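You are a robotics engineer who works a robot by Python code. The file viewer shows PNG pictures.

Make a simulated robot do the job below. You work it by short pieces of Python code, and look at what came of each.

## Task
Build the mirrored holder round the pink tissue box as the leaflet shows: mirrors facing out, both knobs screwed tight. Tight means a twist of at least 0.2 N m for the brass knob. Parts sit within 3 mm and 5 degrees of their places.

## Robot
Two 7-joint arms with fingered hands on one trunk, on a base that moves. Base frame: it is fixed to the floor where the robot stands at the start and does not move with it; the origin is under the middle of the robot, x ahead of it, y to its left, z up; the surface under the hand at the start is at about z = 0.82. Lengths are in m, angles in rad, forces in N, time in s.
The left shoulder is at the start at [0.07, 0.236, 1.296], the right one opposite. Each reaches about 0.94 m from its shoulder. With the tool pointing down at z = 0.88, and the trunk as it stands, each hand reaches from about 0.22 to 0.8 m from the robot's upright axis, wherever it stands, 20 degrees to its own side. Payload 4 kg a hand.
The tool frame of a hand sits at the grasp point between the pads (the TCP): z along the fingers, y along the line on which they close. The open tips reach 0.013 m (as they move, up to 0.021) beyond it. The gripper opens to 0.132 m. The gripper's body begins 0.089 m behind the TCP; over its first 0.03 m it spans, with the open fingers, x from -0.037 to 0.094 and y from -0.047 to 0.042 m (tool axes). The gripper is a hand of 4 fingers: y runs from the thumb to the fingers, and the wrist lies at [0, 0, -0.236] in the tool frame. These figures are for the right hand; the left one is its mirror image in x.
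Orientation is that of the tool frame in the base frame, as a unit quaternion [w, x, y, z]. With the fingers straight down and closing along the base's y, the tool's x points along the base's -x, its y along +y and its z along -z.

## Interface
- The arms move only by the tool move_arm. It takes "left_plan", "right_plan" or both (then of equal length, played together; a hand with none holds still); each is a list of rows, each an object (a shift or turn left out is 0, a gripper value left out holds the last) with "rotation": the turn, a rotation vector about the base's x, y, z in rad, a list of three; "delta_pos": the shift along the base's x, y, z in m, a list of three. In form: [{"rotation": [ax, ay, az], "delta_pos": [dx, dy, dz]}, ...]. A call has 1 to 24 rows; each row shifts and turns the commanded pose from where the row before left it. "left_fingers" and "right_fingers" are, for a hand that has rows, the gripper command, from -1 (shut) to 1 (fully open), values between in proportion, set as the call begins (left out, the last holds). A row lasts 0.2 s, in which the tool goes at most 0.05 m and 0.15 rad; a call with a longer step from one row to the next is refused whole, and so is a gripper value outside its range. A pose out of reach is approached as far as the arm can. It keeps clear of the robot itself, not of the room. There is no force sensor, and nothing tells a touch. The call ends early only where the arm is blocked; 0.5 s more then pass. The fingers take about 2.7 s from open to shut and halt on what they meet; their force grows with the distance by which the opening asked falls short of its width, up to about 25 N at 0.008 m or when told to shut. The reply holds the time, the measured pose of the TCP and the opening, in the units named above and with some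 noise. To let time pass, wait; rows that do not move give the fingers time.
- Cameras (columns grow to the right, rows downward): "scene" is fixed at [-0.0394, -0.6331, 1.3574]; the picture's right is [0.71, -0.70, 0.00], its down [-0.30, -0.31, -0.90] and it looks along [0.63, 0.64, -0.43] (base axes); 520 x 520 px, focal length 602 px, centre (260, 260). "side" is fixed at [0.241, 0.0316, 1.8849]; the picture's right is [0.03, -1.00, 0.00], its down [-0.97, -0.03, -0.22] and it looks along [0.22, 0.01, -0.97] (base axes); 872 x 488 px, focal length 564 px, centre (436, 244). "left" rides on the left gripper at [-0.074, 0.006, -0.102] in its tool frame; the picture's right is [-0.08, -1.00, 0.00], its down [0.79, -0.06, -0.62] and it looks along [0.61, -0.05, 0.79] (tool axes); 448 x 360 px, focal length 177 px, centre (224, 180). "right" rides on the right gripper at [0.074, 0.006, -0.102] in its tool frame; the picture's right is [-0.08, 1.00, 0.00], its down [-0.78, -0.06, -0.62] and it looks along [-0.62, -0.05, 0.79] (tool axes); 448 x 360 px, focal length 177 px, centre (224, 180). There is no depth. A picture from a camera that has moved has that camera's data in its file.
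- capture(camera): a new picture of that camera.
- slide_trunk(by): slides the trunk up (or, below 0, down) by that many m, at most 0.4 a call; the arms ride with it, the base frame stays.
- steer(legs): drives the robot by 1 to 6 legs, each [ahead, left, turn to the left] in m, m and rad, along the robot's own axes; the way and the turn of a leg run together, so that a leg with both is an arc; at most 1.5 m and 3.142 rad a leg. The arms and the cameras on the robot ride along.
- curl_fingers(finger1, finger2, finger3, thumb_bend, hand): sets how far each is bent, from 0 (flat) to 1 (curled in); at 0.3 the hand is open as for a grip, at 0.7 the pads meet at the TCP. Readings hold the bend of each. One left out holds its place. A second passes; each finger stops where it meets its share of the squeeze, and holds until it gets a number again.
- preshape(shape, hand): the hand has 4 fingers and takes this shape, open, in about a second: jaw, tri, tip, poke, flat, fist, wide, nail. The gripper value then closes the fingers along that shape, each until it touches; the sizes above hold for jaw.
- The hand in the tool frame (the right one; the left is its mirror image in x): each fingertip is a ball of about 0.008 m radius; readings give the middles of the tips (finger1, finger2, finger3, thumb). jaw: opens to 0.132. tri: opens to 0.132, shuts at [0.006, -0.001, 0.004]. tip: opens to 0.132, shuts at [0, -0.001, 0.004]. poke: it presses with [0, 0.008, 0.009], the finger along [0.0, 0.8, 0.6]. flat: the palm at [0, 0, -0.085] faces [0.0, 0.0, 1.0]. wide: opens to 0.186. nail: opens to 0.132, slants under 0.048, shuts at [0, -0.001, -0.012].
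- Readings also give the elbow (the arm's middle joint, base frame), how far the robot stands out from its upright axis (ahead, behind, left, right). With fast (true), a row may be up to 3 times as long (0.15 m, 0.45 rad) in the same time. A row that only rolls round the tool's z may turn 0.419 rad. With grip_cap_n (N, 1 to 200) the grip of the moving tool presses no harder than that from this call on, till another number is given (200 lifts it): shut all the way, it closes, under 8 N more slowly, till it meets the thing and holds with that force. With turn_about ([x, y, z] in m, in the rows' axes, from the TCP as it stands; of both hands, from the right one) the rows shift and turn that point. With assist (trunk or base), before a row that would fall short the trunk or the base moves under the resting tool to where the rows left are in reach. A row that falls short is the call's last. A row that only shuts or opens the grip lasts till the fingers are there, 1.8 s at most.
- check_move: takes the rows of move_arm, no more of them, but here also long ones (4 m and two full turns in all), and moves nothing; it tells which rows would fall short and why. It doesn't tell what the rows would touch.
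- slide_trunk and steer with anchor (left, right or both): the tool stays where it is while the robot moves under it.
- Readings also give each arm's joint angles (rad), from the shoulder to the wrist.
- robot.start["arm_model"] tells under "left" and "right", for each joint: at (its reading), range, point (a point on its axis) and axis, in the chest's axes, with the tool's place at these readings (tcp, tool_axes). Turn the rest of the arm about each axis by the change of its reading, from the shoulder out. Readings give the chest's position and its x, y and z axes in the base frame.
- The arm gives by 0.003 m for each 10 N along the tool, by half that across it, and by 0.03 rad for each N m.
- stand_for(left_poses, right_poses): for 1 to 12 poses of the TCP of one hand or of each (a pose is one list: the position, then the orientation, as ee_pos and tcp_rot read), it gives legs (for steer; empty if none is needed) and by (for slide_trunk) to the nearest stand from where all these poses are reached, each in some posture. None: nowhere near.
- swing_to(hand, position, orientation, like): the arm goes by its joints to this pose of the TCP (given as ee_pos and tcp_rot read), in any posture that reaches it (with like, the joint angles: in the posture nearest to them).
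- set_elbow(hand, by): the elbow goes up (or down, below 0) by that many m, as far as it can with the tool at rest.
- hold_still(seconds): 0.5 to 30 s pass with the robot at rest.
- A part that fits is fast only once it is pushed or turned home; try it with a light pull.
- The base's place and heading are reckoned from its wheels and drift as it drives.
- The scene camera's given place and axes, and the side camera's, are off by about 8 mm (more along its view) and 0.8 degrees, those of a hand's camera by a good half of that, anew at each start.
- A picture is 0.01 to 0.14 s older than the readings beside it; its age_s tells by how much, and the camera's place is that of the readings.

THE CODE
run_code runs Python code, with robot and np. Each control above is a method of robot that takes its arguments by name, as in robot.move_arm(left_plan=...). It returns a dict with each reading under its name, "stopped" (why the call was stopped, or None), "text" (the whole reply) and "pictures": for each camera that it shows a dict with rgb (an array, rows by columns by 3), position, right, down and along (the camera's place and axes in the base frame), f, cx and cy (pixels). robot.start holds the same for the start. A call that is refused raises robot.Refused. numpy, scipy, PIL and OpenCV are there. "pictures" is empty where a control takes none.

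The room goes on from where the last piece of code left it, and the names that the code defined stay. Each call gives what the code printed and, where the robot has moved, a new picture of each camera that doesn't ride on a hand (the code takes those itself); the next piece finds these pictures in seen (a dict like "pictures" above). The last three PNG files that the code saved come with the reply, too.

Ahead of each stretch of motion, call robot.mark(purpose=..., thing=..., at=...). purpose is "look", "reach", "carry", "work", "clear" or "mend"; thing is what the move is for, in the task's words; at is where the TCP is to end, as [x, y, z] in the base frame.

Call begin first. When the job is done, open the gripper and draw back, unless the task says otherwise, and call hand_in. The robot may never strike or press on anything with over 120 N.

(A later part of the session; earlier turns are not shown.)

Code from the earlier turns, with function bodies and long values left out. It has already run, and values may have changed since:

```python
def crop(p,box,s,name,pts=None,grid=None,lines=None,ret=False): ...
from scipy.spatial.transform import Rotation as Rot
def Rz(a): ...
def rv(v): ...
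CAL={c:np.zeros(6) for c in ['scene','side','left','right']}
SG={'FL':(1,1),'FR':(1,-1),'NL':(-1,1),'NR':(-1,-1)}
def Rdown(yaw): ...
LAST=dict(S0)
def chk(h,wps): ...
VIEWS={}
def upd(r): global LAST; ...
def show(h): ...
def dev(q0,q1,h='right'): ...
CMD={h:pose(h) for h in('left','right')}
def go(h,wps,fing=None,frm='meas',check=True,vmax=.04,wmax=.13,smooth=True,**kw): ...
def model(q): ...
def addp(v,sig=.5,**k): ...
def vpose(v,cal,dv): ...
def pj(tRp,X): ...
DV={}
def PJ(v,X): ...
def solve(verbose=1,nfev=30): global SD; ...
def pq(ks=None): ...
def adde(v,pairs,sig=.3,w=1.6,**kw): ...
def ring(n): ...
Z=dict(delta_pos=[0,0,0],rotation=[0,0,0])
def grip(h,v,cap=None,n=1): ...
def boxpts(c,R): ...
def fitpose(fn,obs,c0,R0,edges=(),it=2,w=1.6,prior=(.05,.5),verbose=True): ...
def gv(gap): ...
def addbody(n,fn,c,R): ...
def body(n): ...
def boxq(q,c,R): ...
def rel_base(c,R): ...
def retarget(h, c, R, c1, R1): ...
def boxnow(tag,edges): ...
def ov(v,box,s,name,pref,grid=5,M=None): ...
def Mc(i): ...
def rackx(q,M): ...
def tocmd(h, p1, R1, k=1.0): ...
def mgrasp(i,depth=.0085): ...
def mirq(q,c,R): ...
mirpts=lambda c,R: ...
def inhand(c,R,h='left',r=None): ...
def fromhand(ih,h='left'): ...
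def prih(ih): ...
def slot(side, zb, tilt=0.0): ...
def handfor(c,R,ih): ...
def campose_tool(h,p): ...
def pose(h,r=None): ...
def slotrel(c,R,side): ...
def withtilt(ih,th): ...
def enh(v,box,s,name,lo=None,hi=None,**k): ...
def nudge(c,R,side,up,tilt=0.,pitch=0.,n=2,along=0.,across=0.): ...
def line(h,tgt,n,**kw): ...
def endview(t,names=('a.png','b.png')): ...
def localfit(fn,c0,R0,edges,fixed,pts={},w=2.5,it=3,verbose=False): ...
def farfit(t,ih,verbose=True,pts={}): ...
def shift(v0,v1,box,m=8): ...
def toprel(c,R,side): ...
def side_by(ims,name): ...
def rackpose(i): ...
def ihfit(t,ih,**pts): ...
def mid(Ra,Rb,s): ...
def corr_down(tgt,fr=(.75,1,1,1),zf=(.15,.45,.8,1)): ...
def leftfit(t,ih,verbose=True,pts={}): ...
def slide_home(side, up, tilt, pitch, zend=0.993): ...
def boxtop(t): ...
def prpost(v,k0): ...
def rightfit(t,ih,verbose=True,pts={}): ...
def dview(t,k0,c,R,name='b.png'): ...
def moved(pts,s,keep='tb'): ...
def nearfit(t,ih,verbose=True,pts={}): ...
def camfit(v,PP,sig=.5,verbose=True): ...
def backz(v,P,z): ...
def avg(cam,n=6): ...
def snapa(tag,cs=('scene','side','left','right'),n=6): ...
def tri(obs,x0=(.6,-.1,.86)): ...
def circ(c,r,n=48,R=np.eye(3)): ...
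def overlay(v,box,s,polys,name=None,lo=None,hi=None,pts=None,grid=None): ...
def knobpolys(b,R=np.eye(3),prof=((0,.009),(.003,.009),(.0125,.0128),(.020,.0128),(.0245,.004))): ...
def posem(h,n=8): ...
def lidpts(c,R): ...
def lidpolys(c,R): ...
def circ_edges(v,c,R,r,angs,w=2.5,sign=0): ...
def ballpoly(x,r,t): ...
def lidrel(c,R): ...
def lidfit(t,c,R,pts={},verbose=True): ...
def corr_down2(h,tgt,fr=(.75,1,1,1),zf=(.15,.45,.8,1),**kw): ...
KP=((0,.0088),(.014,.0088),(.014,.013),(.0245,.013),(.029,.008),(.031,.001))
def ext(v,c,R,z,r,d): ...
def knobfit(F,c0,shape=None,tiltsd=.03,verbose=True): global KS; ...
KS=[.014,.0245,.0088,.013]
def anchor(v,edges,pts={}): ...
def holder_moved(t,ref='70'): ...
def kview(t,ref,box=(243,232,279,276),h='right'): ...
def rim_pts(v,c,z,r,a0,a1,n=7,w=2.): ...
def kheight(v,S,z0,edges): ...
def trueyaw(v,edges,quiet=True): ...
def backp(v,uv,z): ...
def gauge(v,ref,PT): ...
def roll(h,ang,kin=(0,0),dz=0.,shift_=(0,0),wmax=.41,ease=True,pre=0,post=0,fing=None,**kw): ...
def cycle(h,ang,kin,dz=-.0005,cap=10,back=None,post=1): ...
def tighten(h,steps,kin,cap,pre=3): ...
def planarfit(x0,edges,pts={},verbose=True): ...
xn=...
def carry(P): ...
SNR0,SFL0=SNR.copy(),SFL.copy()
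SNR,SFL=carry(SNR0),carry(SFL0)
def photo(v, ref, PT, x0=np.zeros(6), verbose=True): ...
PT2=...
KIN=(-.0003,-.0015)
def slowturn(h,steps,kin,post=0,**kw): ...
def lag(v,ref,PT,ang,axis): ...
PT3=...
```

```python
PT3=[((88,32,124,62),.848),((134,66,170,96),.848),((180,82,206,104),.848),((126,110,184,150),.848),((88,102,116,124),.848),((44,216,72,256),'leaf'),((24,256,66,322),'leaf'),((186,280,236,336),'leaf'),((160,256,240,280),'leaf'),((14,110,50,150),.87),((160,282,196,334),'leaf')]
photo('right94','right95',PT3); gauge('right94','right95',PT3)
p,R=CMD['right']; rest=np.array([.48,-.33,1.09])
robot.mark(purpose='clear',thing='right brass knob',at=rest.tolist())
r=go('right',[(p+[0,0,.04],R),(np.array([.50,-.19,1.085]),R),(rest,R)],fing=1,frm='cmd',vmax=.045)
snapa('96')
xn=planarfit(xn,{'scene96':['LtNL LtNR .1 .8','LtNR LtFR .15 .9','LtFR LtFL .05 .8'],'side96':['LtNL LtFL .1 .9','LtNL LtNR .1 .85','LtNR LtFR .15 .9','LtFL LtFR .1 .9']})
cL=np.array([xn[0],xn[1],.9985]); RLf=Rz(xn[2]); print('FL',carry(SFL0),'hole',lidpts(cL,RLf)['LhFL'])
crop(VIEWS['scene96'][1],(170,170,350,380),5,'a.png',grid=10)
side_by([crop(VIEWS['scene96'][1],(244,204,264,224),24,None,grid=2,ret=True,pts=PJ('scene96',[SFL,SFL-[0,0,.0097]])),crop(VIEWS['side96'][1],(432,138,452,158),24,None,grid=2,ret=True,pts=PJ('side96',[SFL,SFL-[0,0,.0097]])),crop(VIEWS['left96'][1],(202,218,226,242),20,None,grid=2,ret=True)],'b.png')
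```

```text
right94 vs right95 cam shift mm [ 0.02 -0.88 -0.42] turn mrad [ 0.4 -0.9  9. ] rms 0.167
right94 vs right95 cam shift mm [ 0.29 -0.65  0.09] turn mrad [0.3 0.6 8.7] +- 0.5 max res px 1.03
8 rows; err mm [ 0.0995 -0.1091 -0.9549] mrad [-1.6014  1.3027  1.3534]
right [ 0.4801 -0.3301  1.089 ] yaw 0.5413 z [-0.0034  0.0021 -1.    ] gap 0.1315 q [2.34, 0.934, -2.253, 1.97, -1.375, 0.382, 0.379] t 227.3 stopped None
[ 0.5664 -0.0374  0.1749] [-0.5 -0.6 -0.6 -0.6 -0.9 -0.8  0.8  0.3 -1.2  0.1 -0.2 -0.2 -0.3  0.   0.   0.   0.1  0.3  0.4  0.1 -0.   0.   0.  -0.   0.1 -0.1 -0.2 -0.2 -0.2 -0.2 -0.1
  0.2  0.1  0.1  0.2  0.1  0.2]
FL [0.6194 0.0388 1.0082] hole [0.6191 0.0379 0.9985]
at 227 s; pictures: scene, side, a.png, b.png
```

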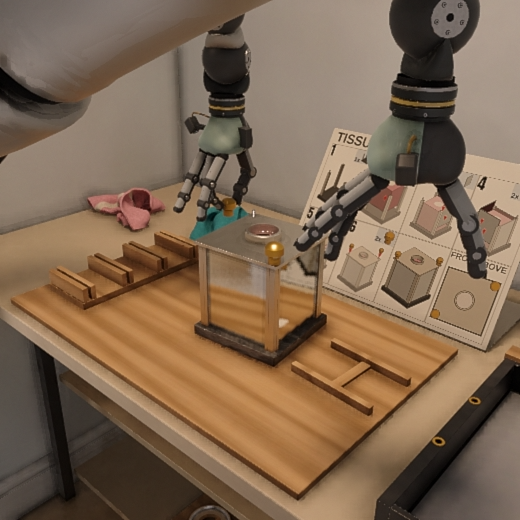

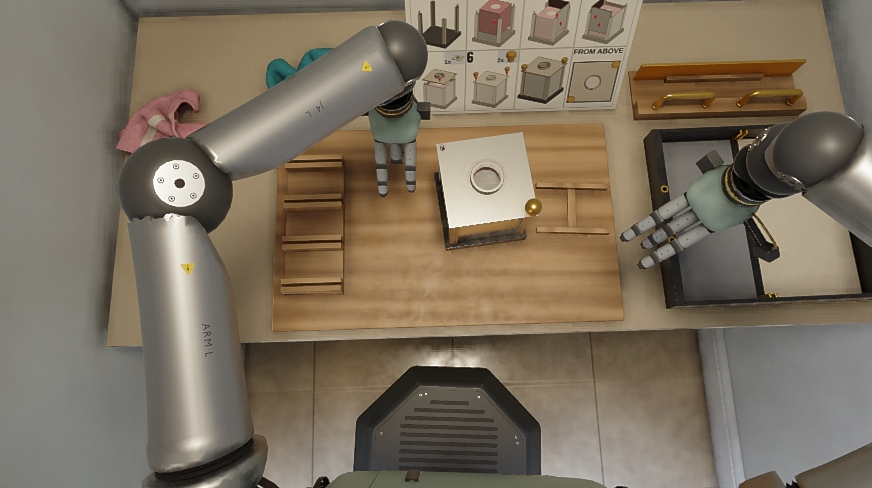

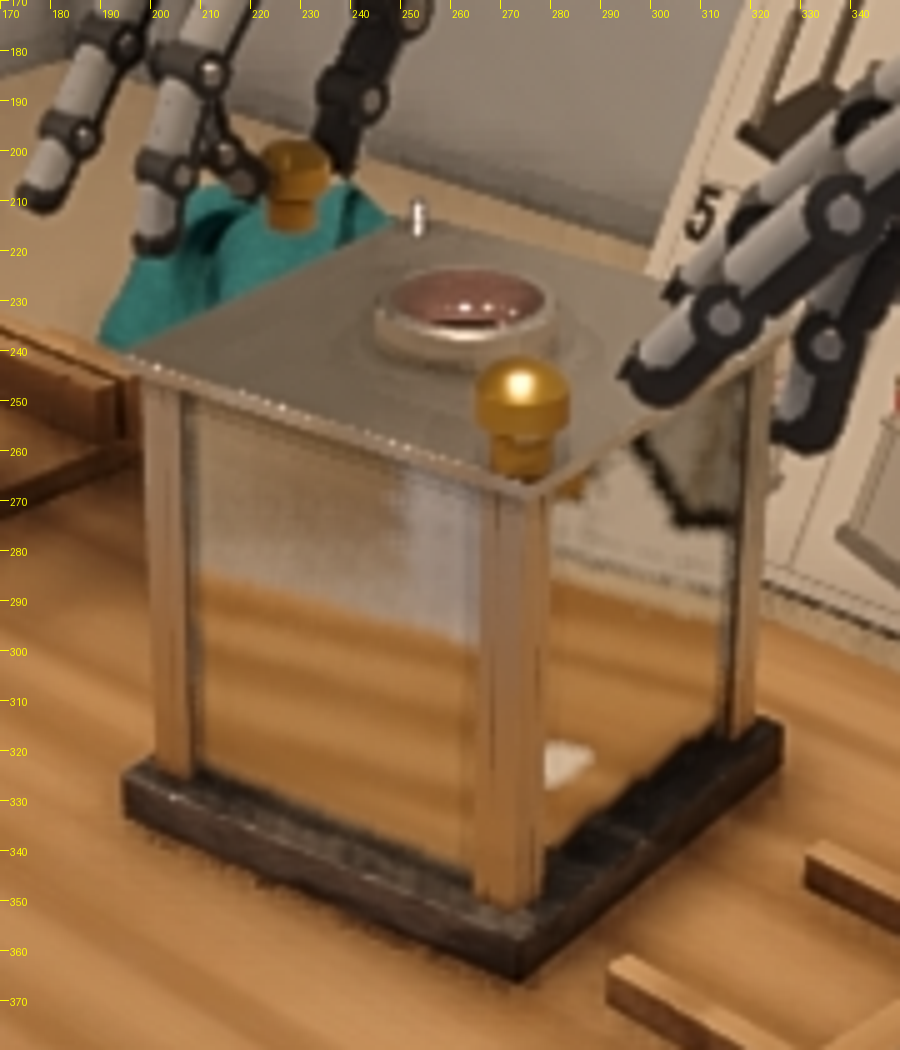

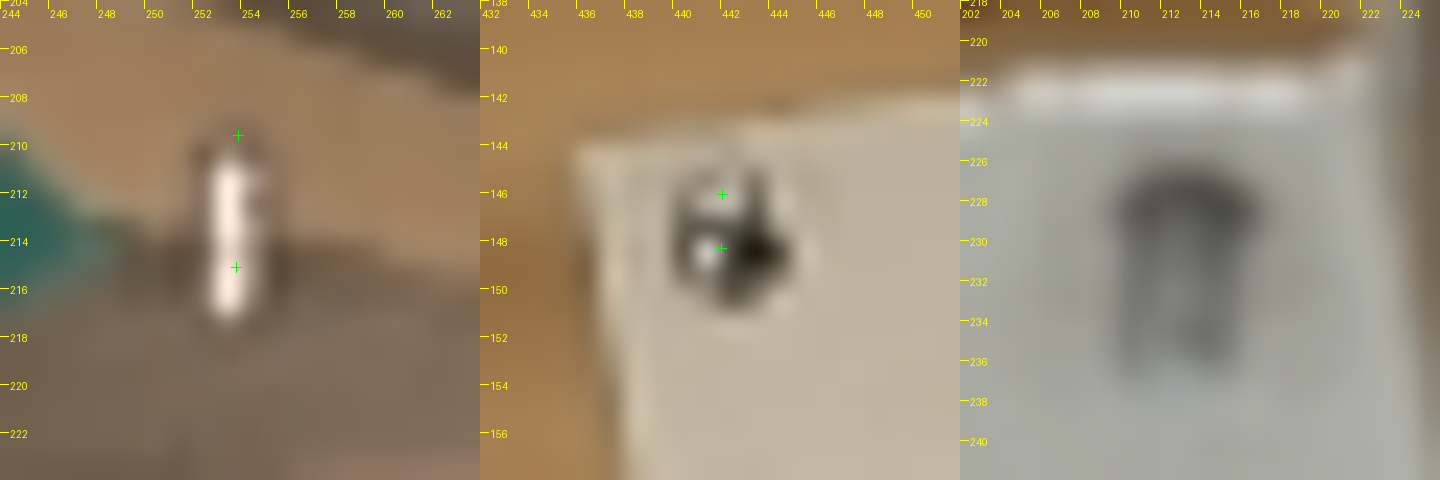

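```python
import inspect
snapa('106',('scene','side','left'))
crop(VIEWS['scene106'][1],(130,120,390,380),4,'a.png',grid=20,pts=PJ('scene106',[SFL,SNR]))
crop(VIEWS['side106'][1],(330,100,600,330),4,'b.png',grid=20,pts=PJ('side106',[SFL,SNR]))
crop(VIEWS['left106'][1],(0,0,448,360),2.2,'c.png',grid=40,pts=PJ('left106',[SFL]))
show('left'); print(LAST['left_fingertips'],LAST['left_bend'])
```

```text
left [0.6258 0.1114 1.0014] yaw 1.5733 z [-0.0019  0.0036 -1.    ] gap 0.0231 q [1.864, 0.243, -2.058, 1.271, -1.255, 0.389, -0.546] t 227.3 stopped None
[[-0.023, 0.0887, -0.0009], [-0.0002, 0.0179, 0.0054], [0.0235, 0.0772, 0.0044], [0.0, -0.0212, 0.0033]] [0.15, 0.64, 0.27, 0.63]
at 227 s; pictures: a.png, b.png, c.png
```

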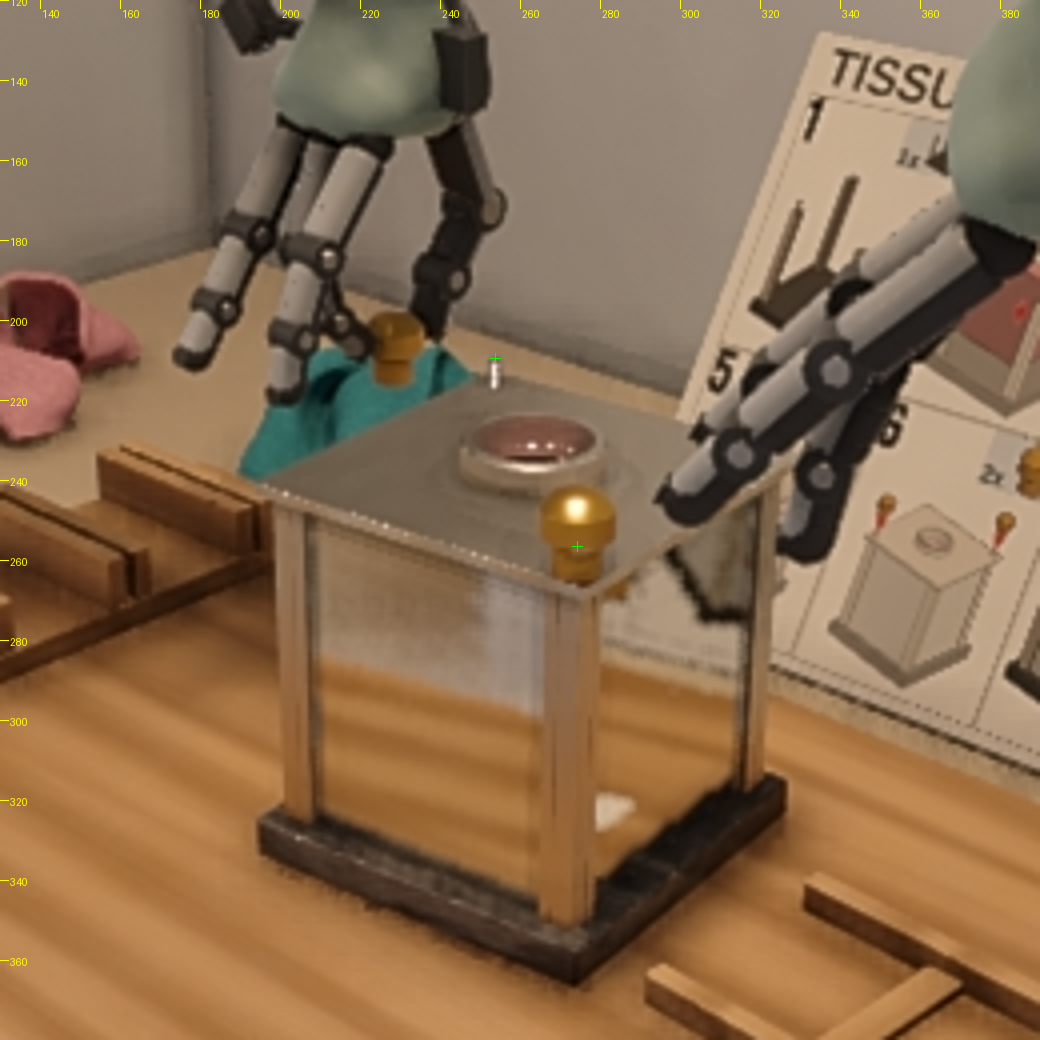

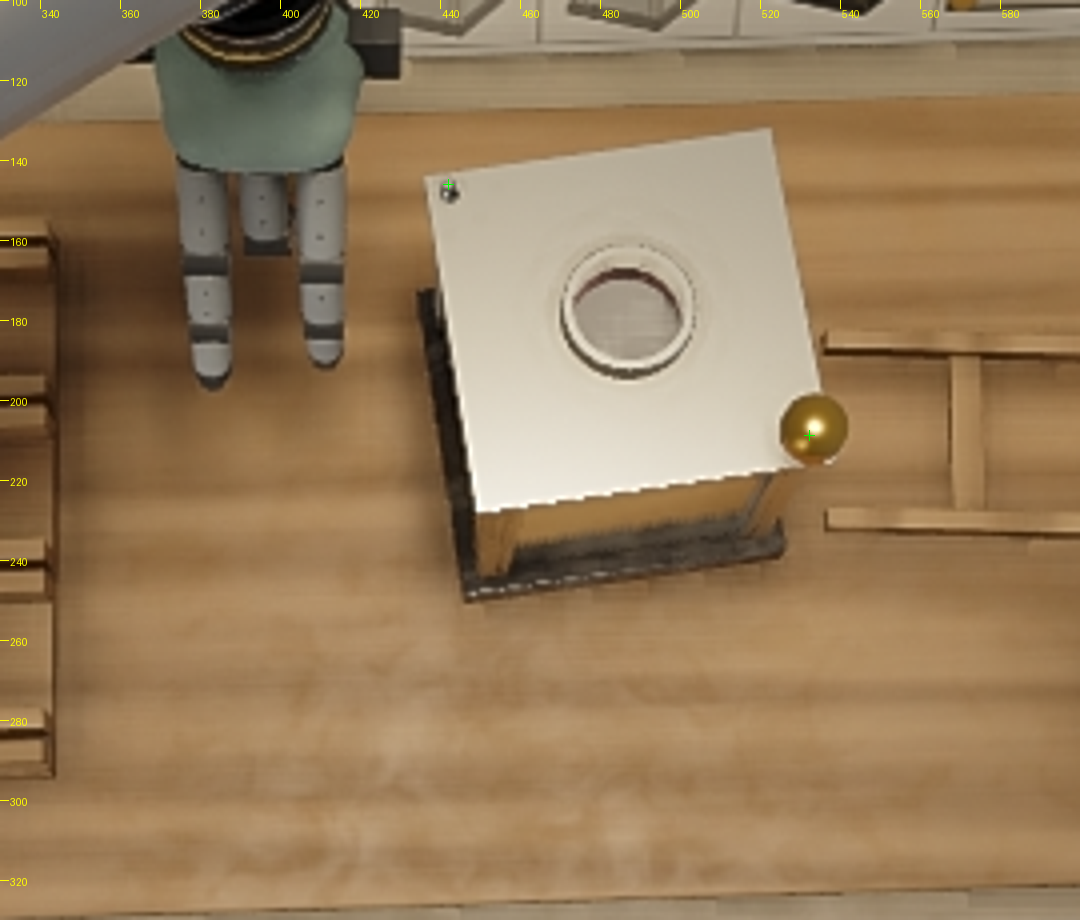

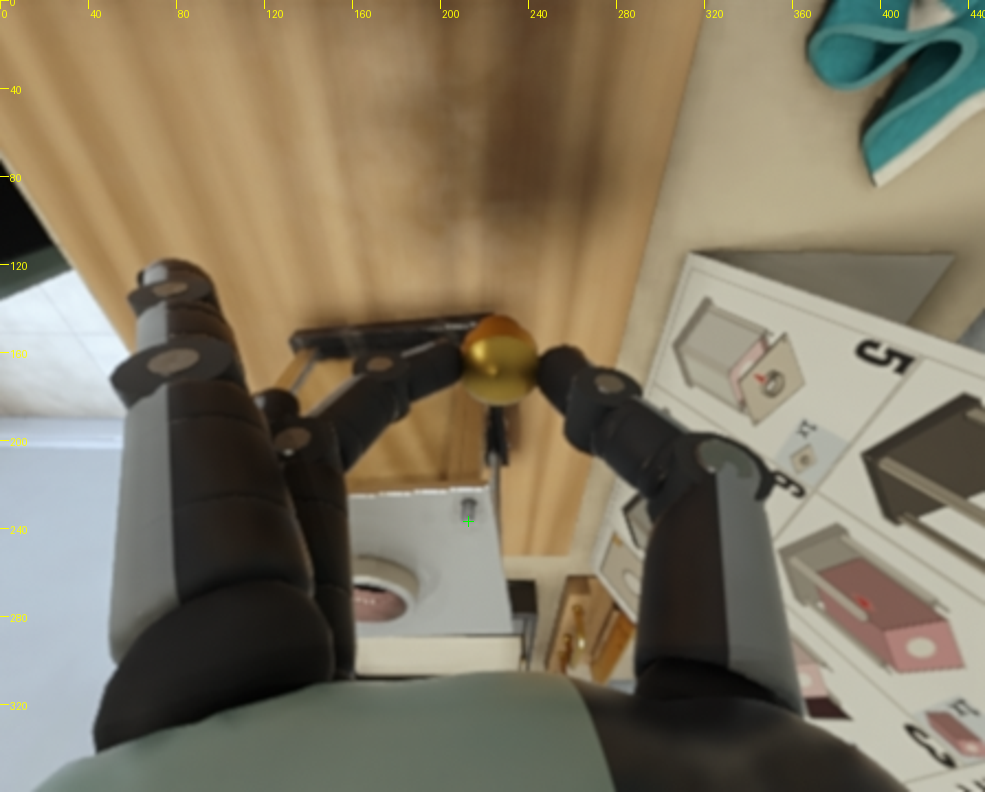

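```python
KL=np.array([-.0004,-.002,.0235]); R1=Rdown(3.95)
tg=SFL+[0,0,.018]-R1@KL-np.array([-.001,0,.002]); print(tg)
robot.mark(purpose='carry',thing='second brass knob',at=(tg-[0,0,.022]).tolist())
r=go('left',[([.627,.109,1.038],Rdown(np.pi/2+.3)),([.624,.075,1.056],Rdown(2.85)),(tg,R1)],frm='cmd',wmax=.145)
snapa('107',('scene','side','left'))
p,R=pose('left','107'); ft=p+R@KL; print(ft,LAST['left_fingertips'])
overlay('scene107',(228,165,282,228),16,knobpolys(ft,prof=KP)[:0],'a.png',pts=PJ('scene107',[SFL,ft]),grid=2)
crop(VIEWS['left107'][1],(0,0,448,360),2.2,'b.png',grid=40,pts=PJ('left107',[SFL,ft]))
enh('left107',(185,105,265,195),11,'c.png',lo=0,hi=200,grid=5,pts=PJ('left107',[SFL,ft]))
```

```text
[0.6222 0.0375 1.0477]
18 rows; err mm [-2.337   0.2294  1.4931] mrad [ 2.0314  2.8642 -2.923 ]
left [0.6198 0.0377 1.0492] yaw -2.3361 z [-0.0029  0.002  -1.    ] gap 0.0231 q [1.96, 0.059, -2.082, 1.187, -1.264, 0.539, 1.915] t 231.4 stopped None
[0.618  0.0389 1.0257] [[-0.023, 0.0887, -0.0009], [-0.0002, 0.0179, 0.0054], [0.0235, 0.0772, 0.0044], [0.0, -0.0212, 0.0033]]
at 231 s; pictures: scene, side, a.png, b.png, c.png
```

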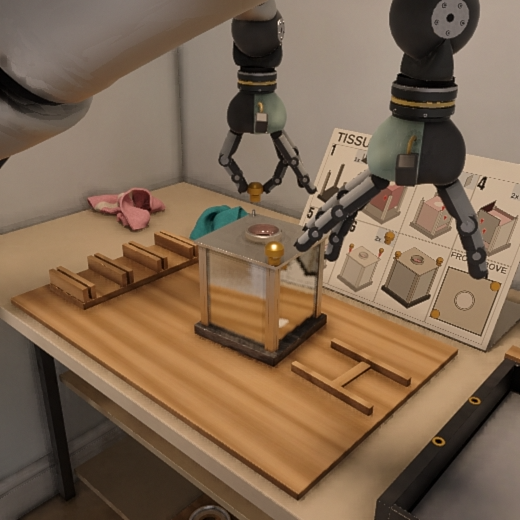

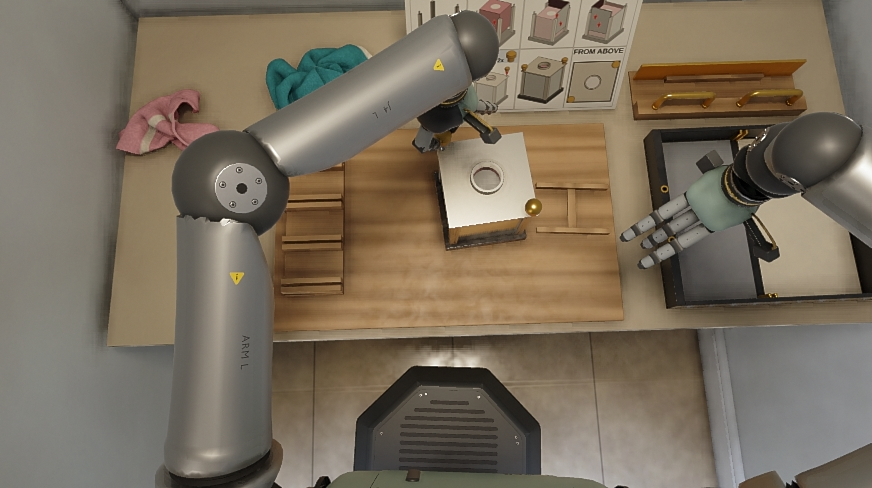

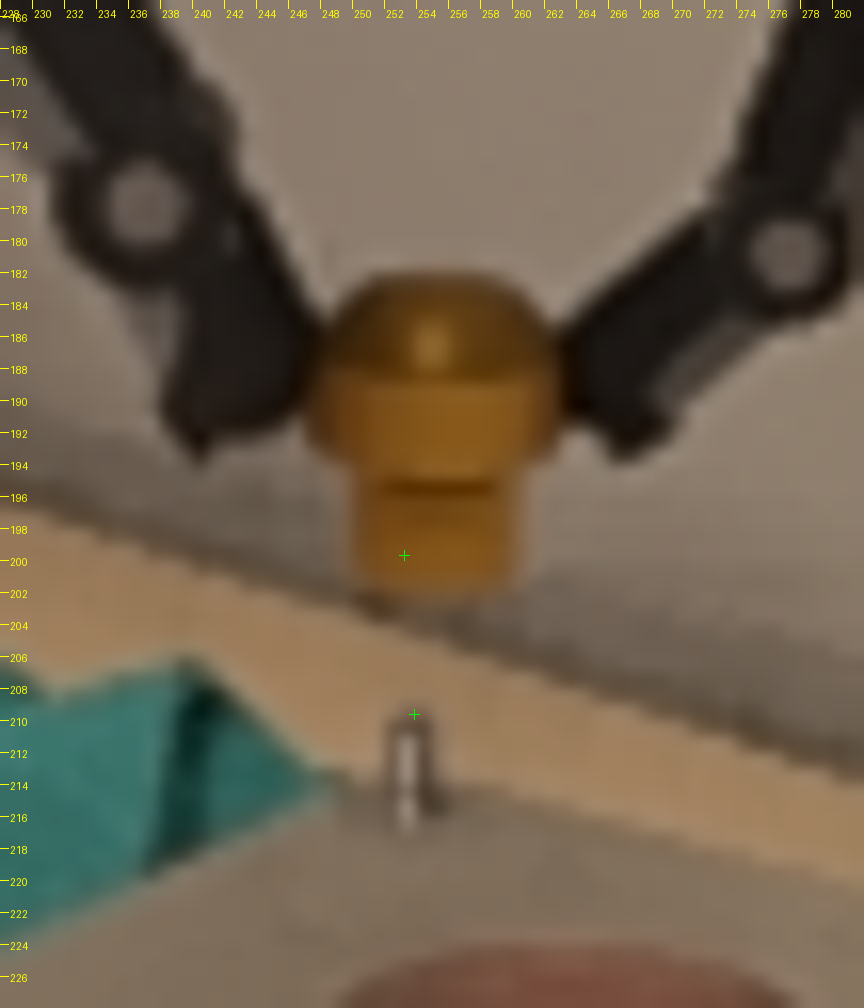

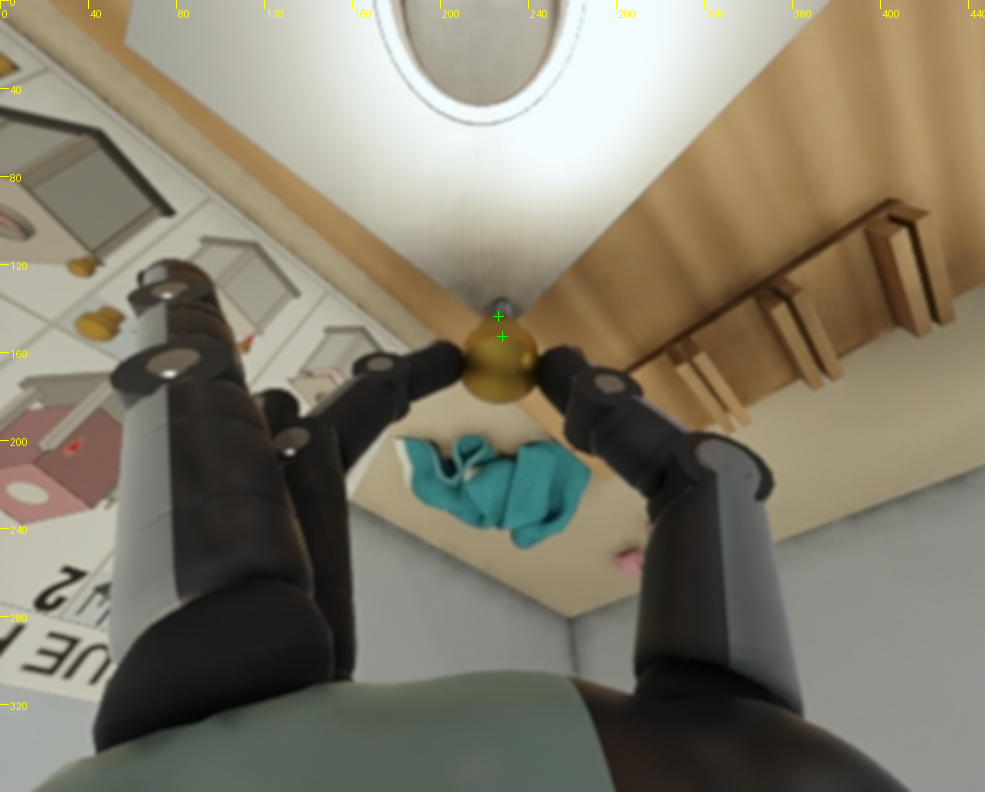

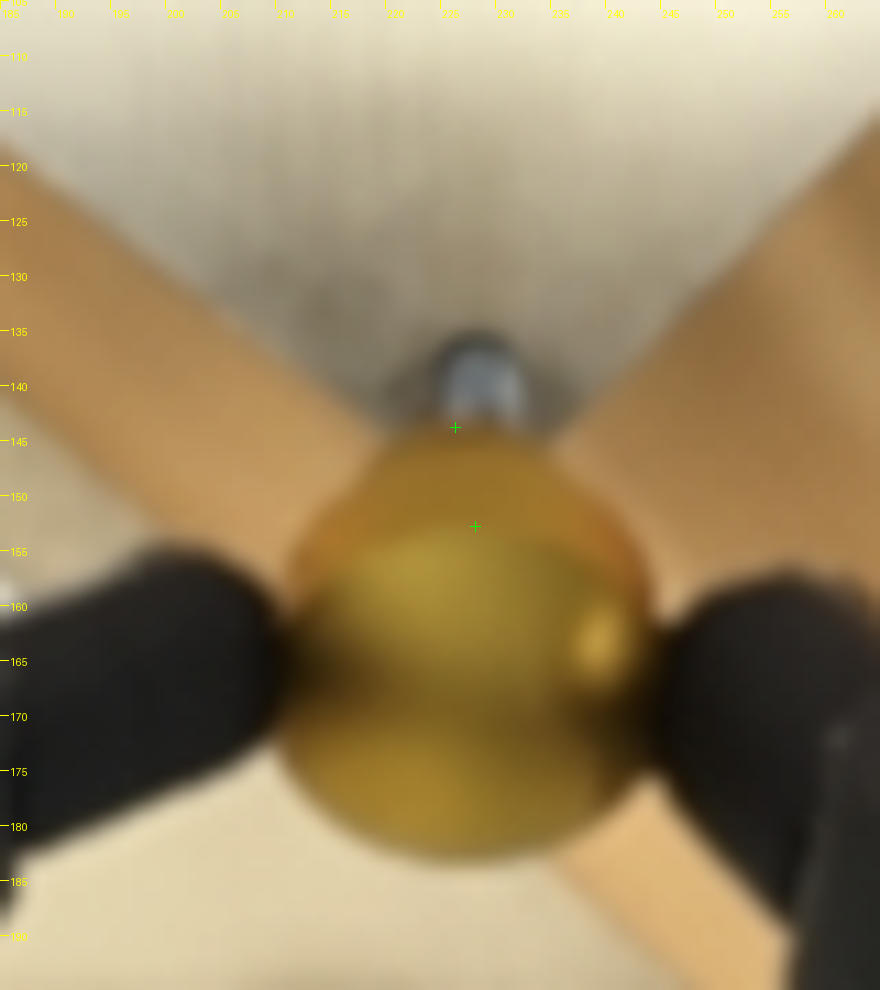

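```python
print(KP,KS,SG)
anchor('left107',['LtFL LtNL .12 .85','LtFL LtFR .12 .9'],pts={'LtFR':(56.8,20.0)})
col=circ(cL+RLf@[0,0,.012],.0275,n=64); colb=circ(cL,.0275,n=64)
stud=[circ(SFL,.0025),circ(SFL-[0,0,.0097],.0025)]
overlay('left107',(40,0,400,200),3,lidpolys(cL,RLf)+stud,'a.png')
overlay('left107',(195,120,260,190),14,lidpolys(cL,RLf)+stud,'b.png',lo=0,hi=200,grid=5)
crop(VIEWS['side107'][1],(410,110,480,180),14,'c.png',grid=5,pts=PJ('side107',[SFL,ft]))
im=VIEWS['scene107'][1]['rgb'].astype(float)
np.set_printoptions(linewidth=200)
for y in (190,191,192,197,198,199,200): print(y,(im[y,244:267,0]-im[y,244:267,2]).round().astype(int))
print('col',(im[178:206,253:257,0]-im[178:206,253:257,2]).mean(1).round().astype(int)); print(im[178:206,253:257,2].mean(1).round().astype(int))
for y in range(208,218): print(y,im[y,249:260].mean(1).round().astype(int))
```

```text
((0, 0.0088), (0.014, 0.0088), (0.014, 0.013), (0.0245, 0.013), (0.029, 0.008), (0.031, 0.001)) [0.014, 0.0245, 0.0088, 0.013] {'FL': (1, 1), 'FR': (1, -1), 'NL': (-1, 1), 'NR': (-1, -1)}
left107 dv [ 0.0013 -0.0015  0.0007 -0.0011 -0.0004  0.0004] [-0.   0.1  0.1 -0.  -0.  -0.1 -0.1  0.   0.1  0.1  0.  -0.  -0.1 -0. ]
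190 [ 13  16  27  45  64  79  88  95  99 102 106 107 108 108 107 103  96  83  61  36  18  11  10]
191 [ 18  21  30  47  64  80  90  97 100 103 107 109 110 110 108 105  97  83  61  39  24  17  13]
192 [ 24  25  31  45  60  77  89  96 101 104 107 109 110 110 107 103  93  77  56  39  28  22  18]
197 [25 26 25 26 31 47 70 88 96 97 97 96 98 98 96 84 63 43 33 32 32 33 32]
198 [ 26  25  25  26  32  48  72  91  99 101 102 102 103 103  99  85  62  42  33  32  31  31  32]
199 [ 27  25  25  26  33  48  72  91 101 104 105 106 106 105 100  84  61  41  32  31  30  31  30]
200 [ 31  29  28  28  32  45  66  84  95  99 100 100 100 100  93  77  55  37  30  29  30  29  29]
col [ 32  31  31  38  50  66  77  85  89  90  94 101 106 107 108 105  99  91  92  97 102 105 100  82  55  38  40  50]
[108 109 111 101  44  22  19  26  32  26  14  30  27  24  25  28  31   0  18  17  22  25  29  42  55  58  64  84]
208 [125 124 125 123 121 121 123 123 120 119 122]
209 [128 128 130 119 103 103 123 124 122 120 124]
210 [129 130 129  94  84  77 115 124 123 122 126]
211 [131 133 132 100 127  83 114 127 127 126 125]
212 [132 136 133  97 136  77 116 133 129 128 126]
213 [ 98 121 114  94 132  74 103 125 127 128 128]
214 [ 91  96  94  85 108  62  76  96  99 104 111]
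215 [ 96  95  94  92 131  70  67  89  98 104 106]
216 [101 100  99  95 119  95  95 103 101 102 106]
217 [108 108 107 103 104 102 104 107 106 108 110]
at 231 s; pictures: a.png, b.png, c.png
```

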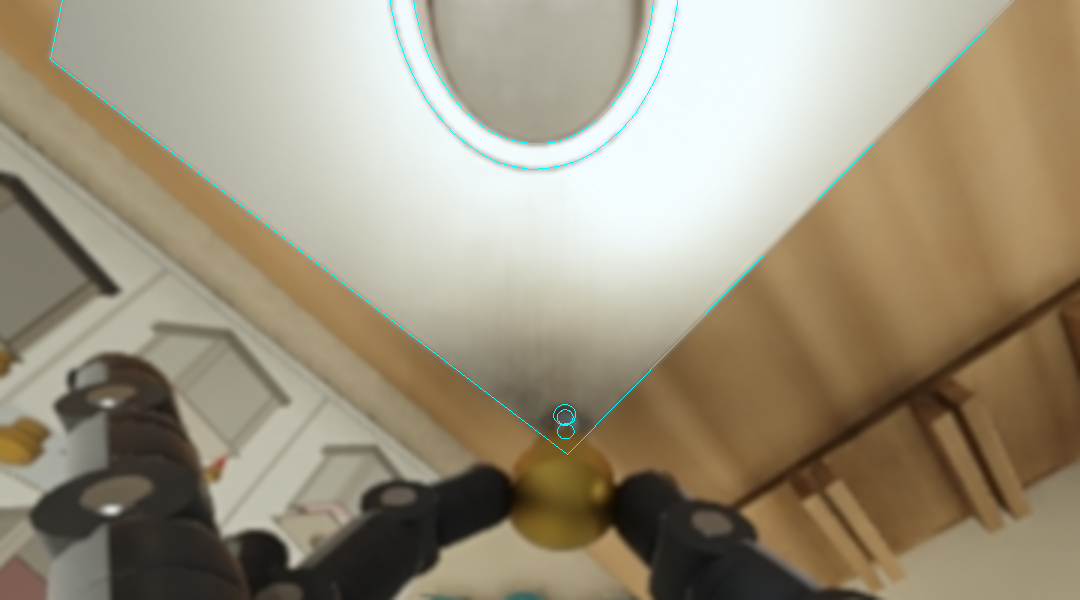

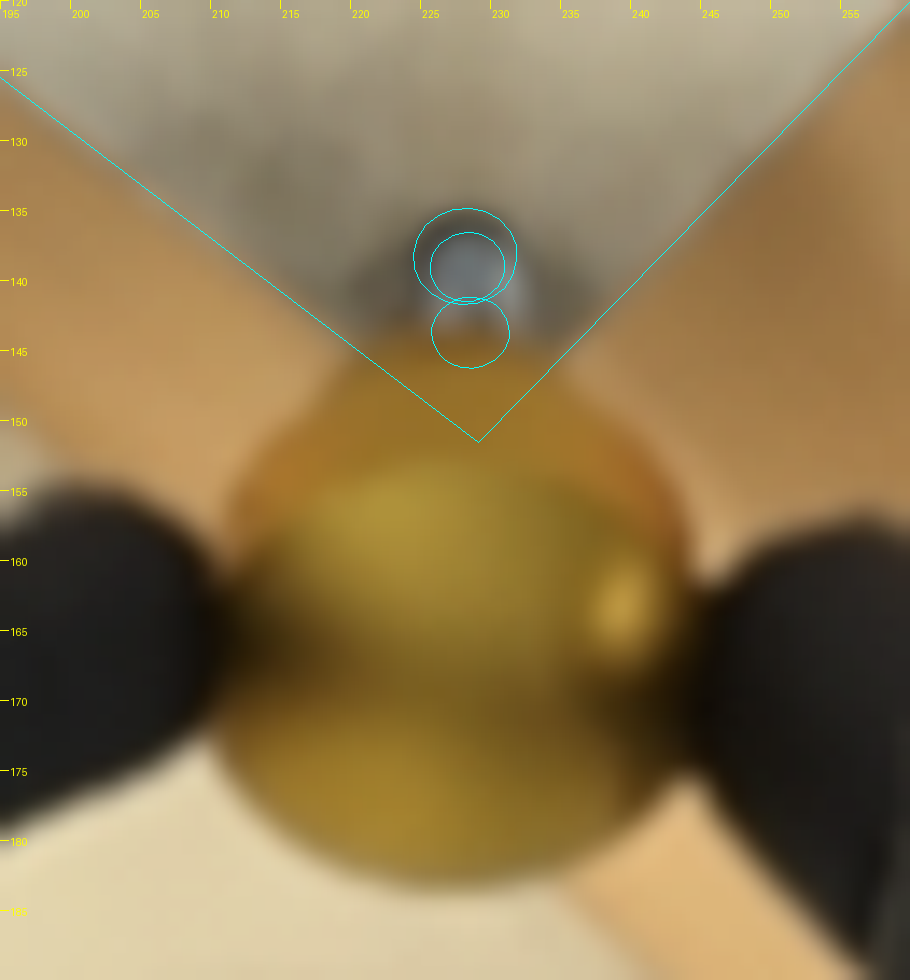

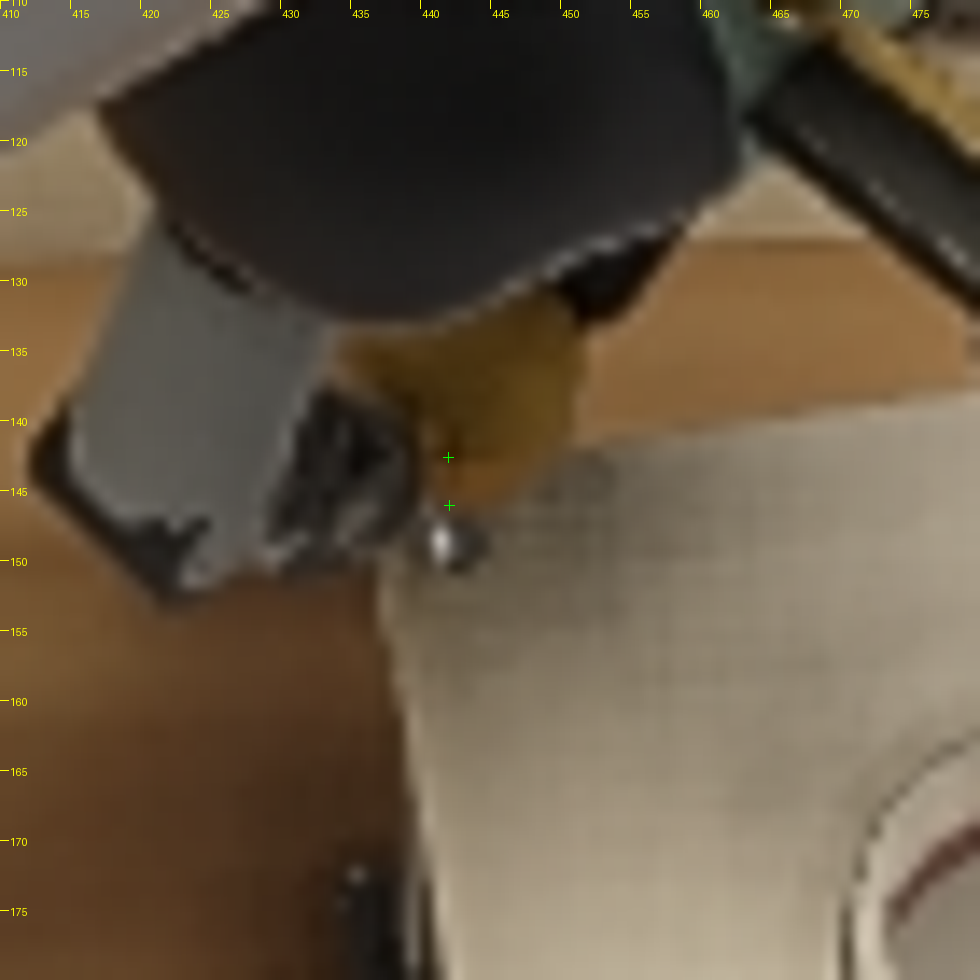

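```python
SFL=SFL+.0004*np.array([-.7,.7,0])
im=VIEWS['left107'][1]['rgb'].astype(float)
print((im[138:150,225:229,0]-im[138:150,225:229,2]).mean(1).round()); print(im[178:190,224:229,2].mean(1).round())
F=[('scene107','foot','l',250.1),('scene107','foot','r',260.3),('scene107','foot','b',202.1),('scene107','hb','l',247.5),('scene107','hb','r',263.0),('scene107','hb','b',195.4),('scene107','ht','b',188.9),
   ('left107','foot','t',143.2),('left107','ht','b',183.6),('left107','ht','l',209.5),('left107','ht','r',245.0),('left107','hb','r',244.2),('left107','hb','l',210.8)]
ft1,Rk=knobfit(F,ft); print(ft1,'to stud mm',1e3*(SFL-ft1))
a=overlay('scene107',(238,175,272,222),18,knobpolys(ft1,Rk,prof=KP)+[circ(SFL,.0025)],None,grid=2)
b=overlay('left107',(200,130,255,190),14,knobpolys(ft1,Rk,prof=KP)+[circ(SFL,.0025)],None,lo=0,hi=200,grid=5)
side_by([a,b],'a.png')
overlay('side107',(425,120,465,160),20,knobpolys(ft1,Rk,prof=KP)+[circ(SFL,.0025)],'b.png',lo=0,hi=160,grid=5)
```

```text
[-0. -2.  0.  6. 21. 42. 61. 73. 80. 83. 84. 86.]
[ 35.  36.  38.  43.  54.  84. 119. 132. 131. 130. 130. 129.]
res [-0.4 -0.   0.2 -0.3  0.  -0.3 -0.1  0.1 -0.2  0.1  0.2 -0.3 -0.3] tilt [0.008 0.001] shape [0.0138 0.0246 0.0086 0.0129] sd [ 0.35  0.36  0.6  22.52 19.7 ]
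[0.621  0.0378 1.024 ] to stud mm [ -1.7906   1.0423 -15.7861]
at 231 s; pictures: a.png, b.png
```

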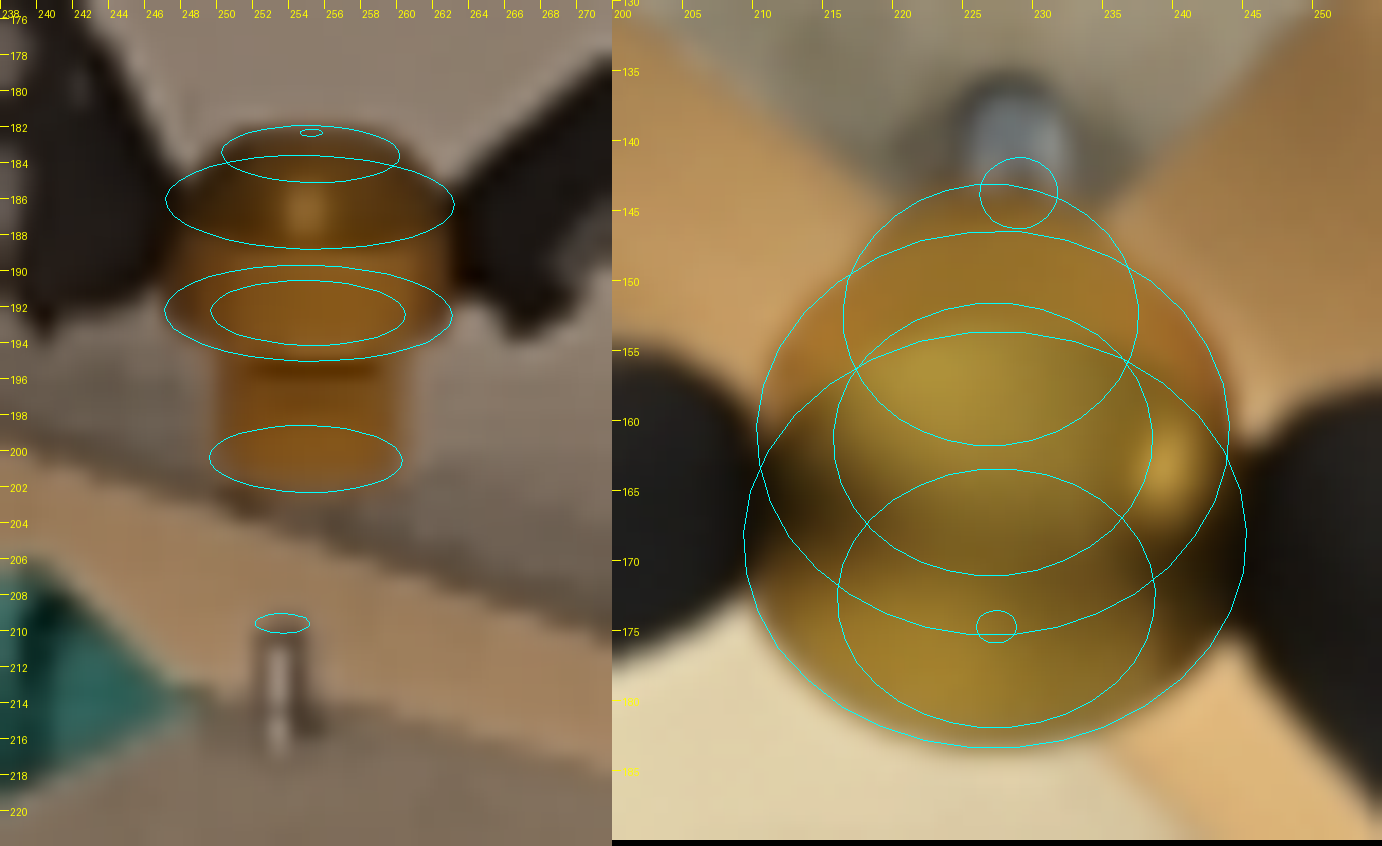

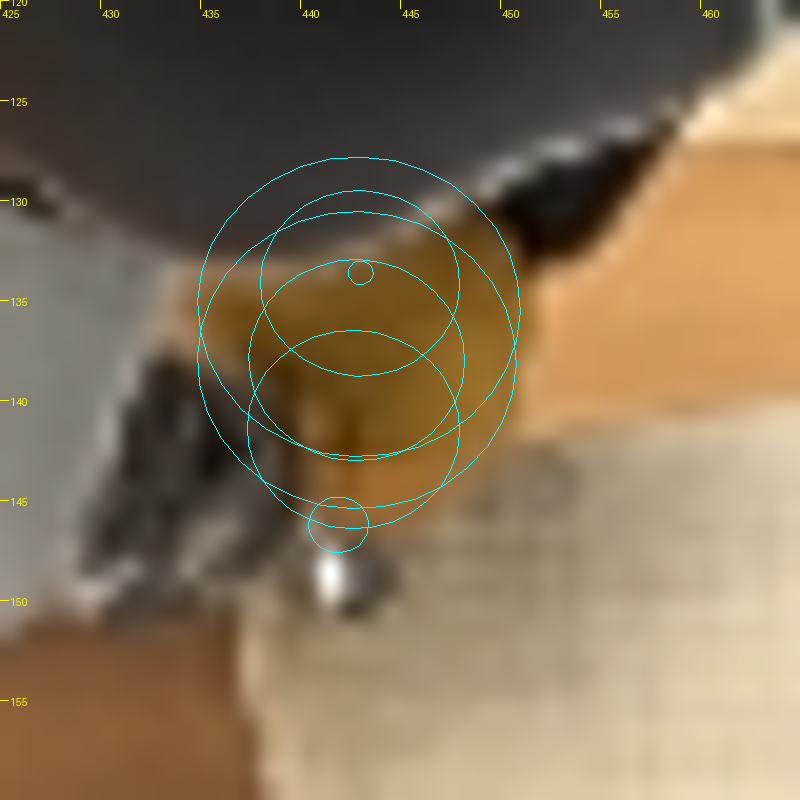

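```python
p0,R0=CMD['left']
corr_down2('left',(p0+[-.0019,.00115,-.0132],R0),fr=(.75,1,1,1),zf=(.25,.7,1,1))
snapa('108',('scene','side','left'))
anchor('left108',['LtFL LtNL .12 .8','LtFL LtFR .12 .9'])
s=shift('scene107','scene108',(244,181,266,196),m=12); print('scene shift',s, 'hand',shift('left107','left108',(205,152,250,182)))
F2=[(v.replace('107','108'),k,d,val+((s[0] if d in'lr' else s[1]) if v.startswith('scene') else 0)) for v,k,d,val in F]
ft2,Rk=knobfit(F2,ft1+[-.0019,.00115,-.0132]); print(ft2,'to stud mm',1e3*(SFL-ft2))
a=overlay('scene108',(238,182,272,226),18,knobpolys(ft2,Rk,prof=KP)[:1]+[circ(SFL,.0025)],None,grid=2)
b=overlay('left108',(200,130,255,190),14,knobpolys(ft2,Rk,prof=KP)+[circ(SFL,.0025)]+lidpolys(cL,RLf),None,lo=0,hi=200,grid=5)
side_by([a,b],'a.png')
```

```text
move mm [ -1.9    1.15 -13.2 ] mrad [0. 0. 0.]
left [0.6168 0.0375 1.0354] yaw -2.3361 z [-0.0041  0.0017 -1.    ] gap 0.0231 q [1.939, 0.072, -2.077, 1.208, -1.251, 0.51, 1.929] t 232.4 stopped None
left108 dv [-0.0002  0.001   0.0003  0.0002  0.0003 -0.0006] [-0.1  0.   0.  -0.  -0.1 -0.  -0. ]
scene shift [-2.0078  7.7537] hand [-0.0068 -0.0392]
res [-0.7 -0.5  0.1 -0.9 -0.8 -0.3 -0.  -0.  -0.1  0.   0.3 -0.8 -0.9] tilt [-0.013 -0.032] shape [0.0139 0.0245 0.0086 0.0127] sd [ 0.34  0.36  0.6  22.5  19.52]
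[0.6163 0.0385 1.0117] to stud mm [ 2.8117  0.3394 -3.5481]
at 232 s; pictures: scene, side, a.png
```

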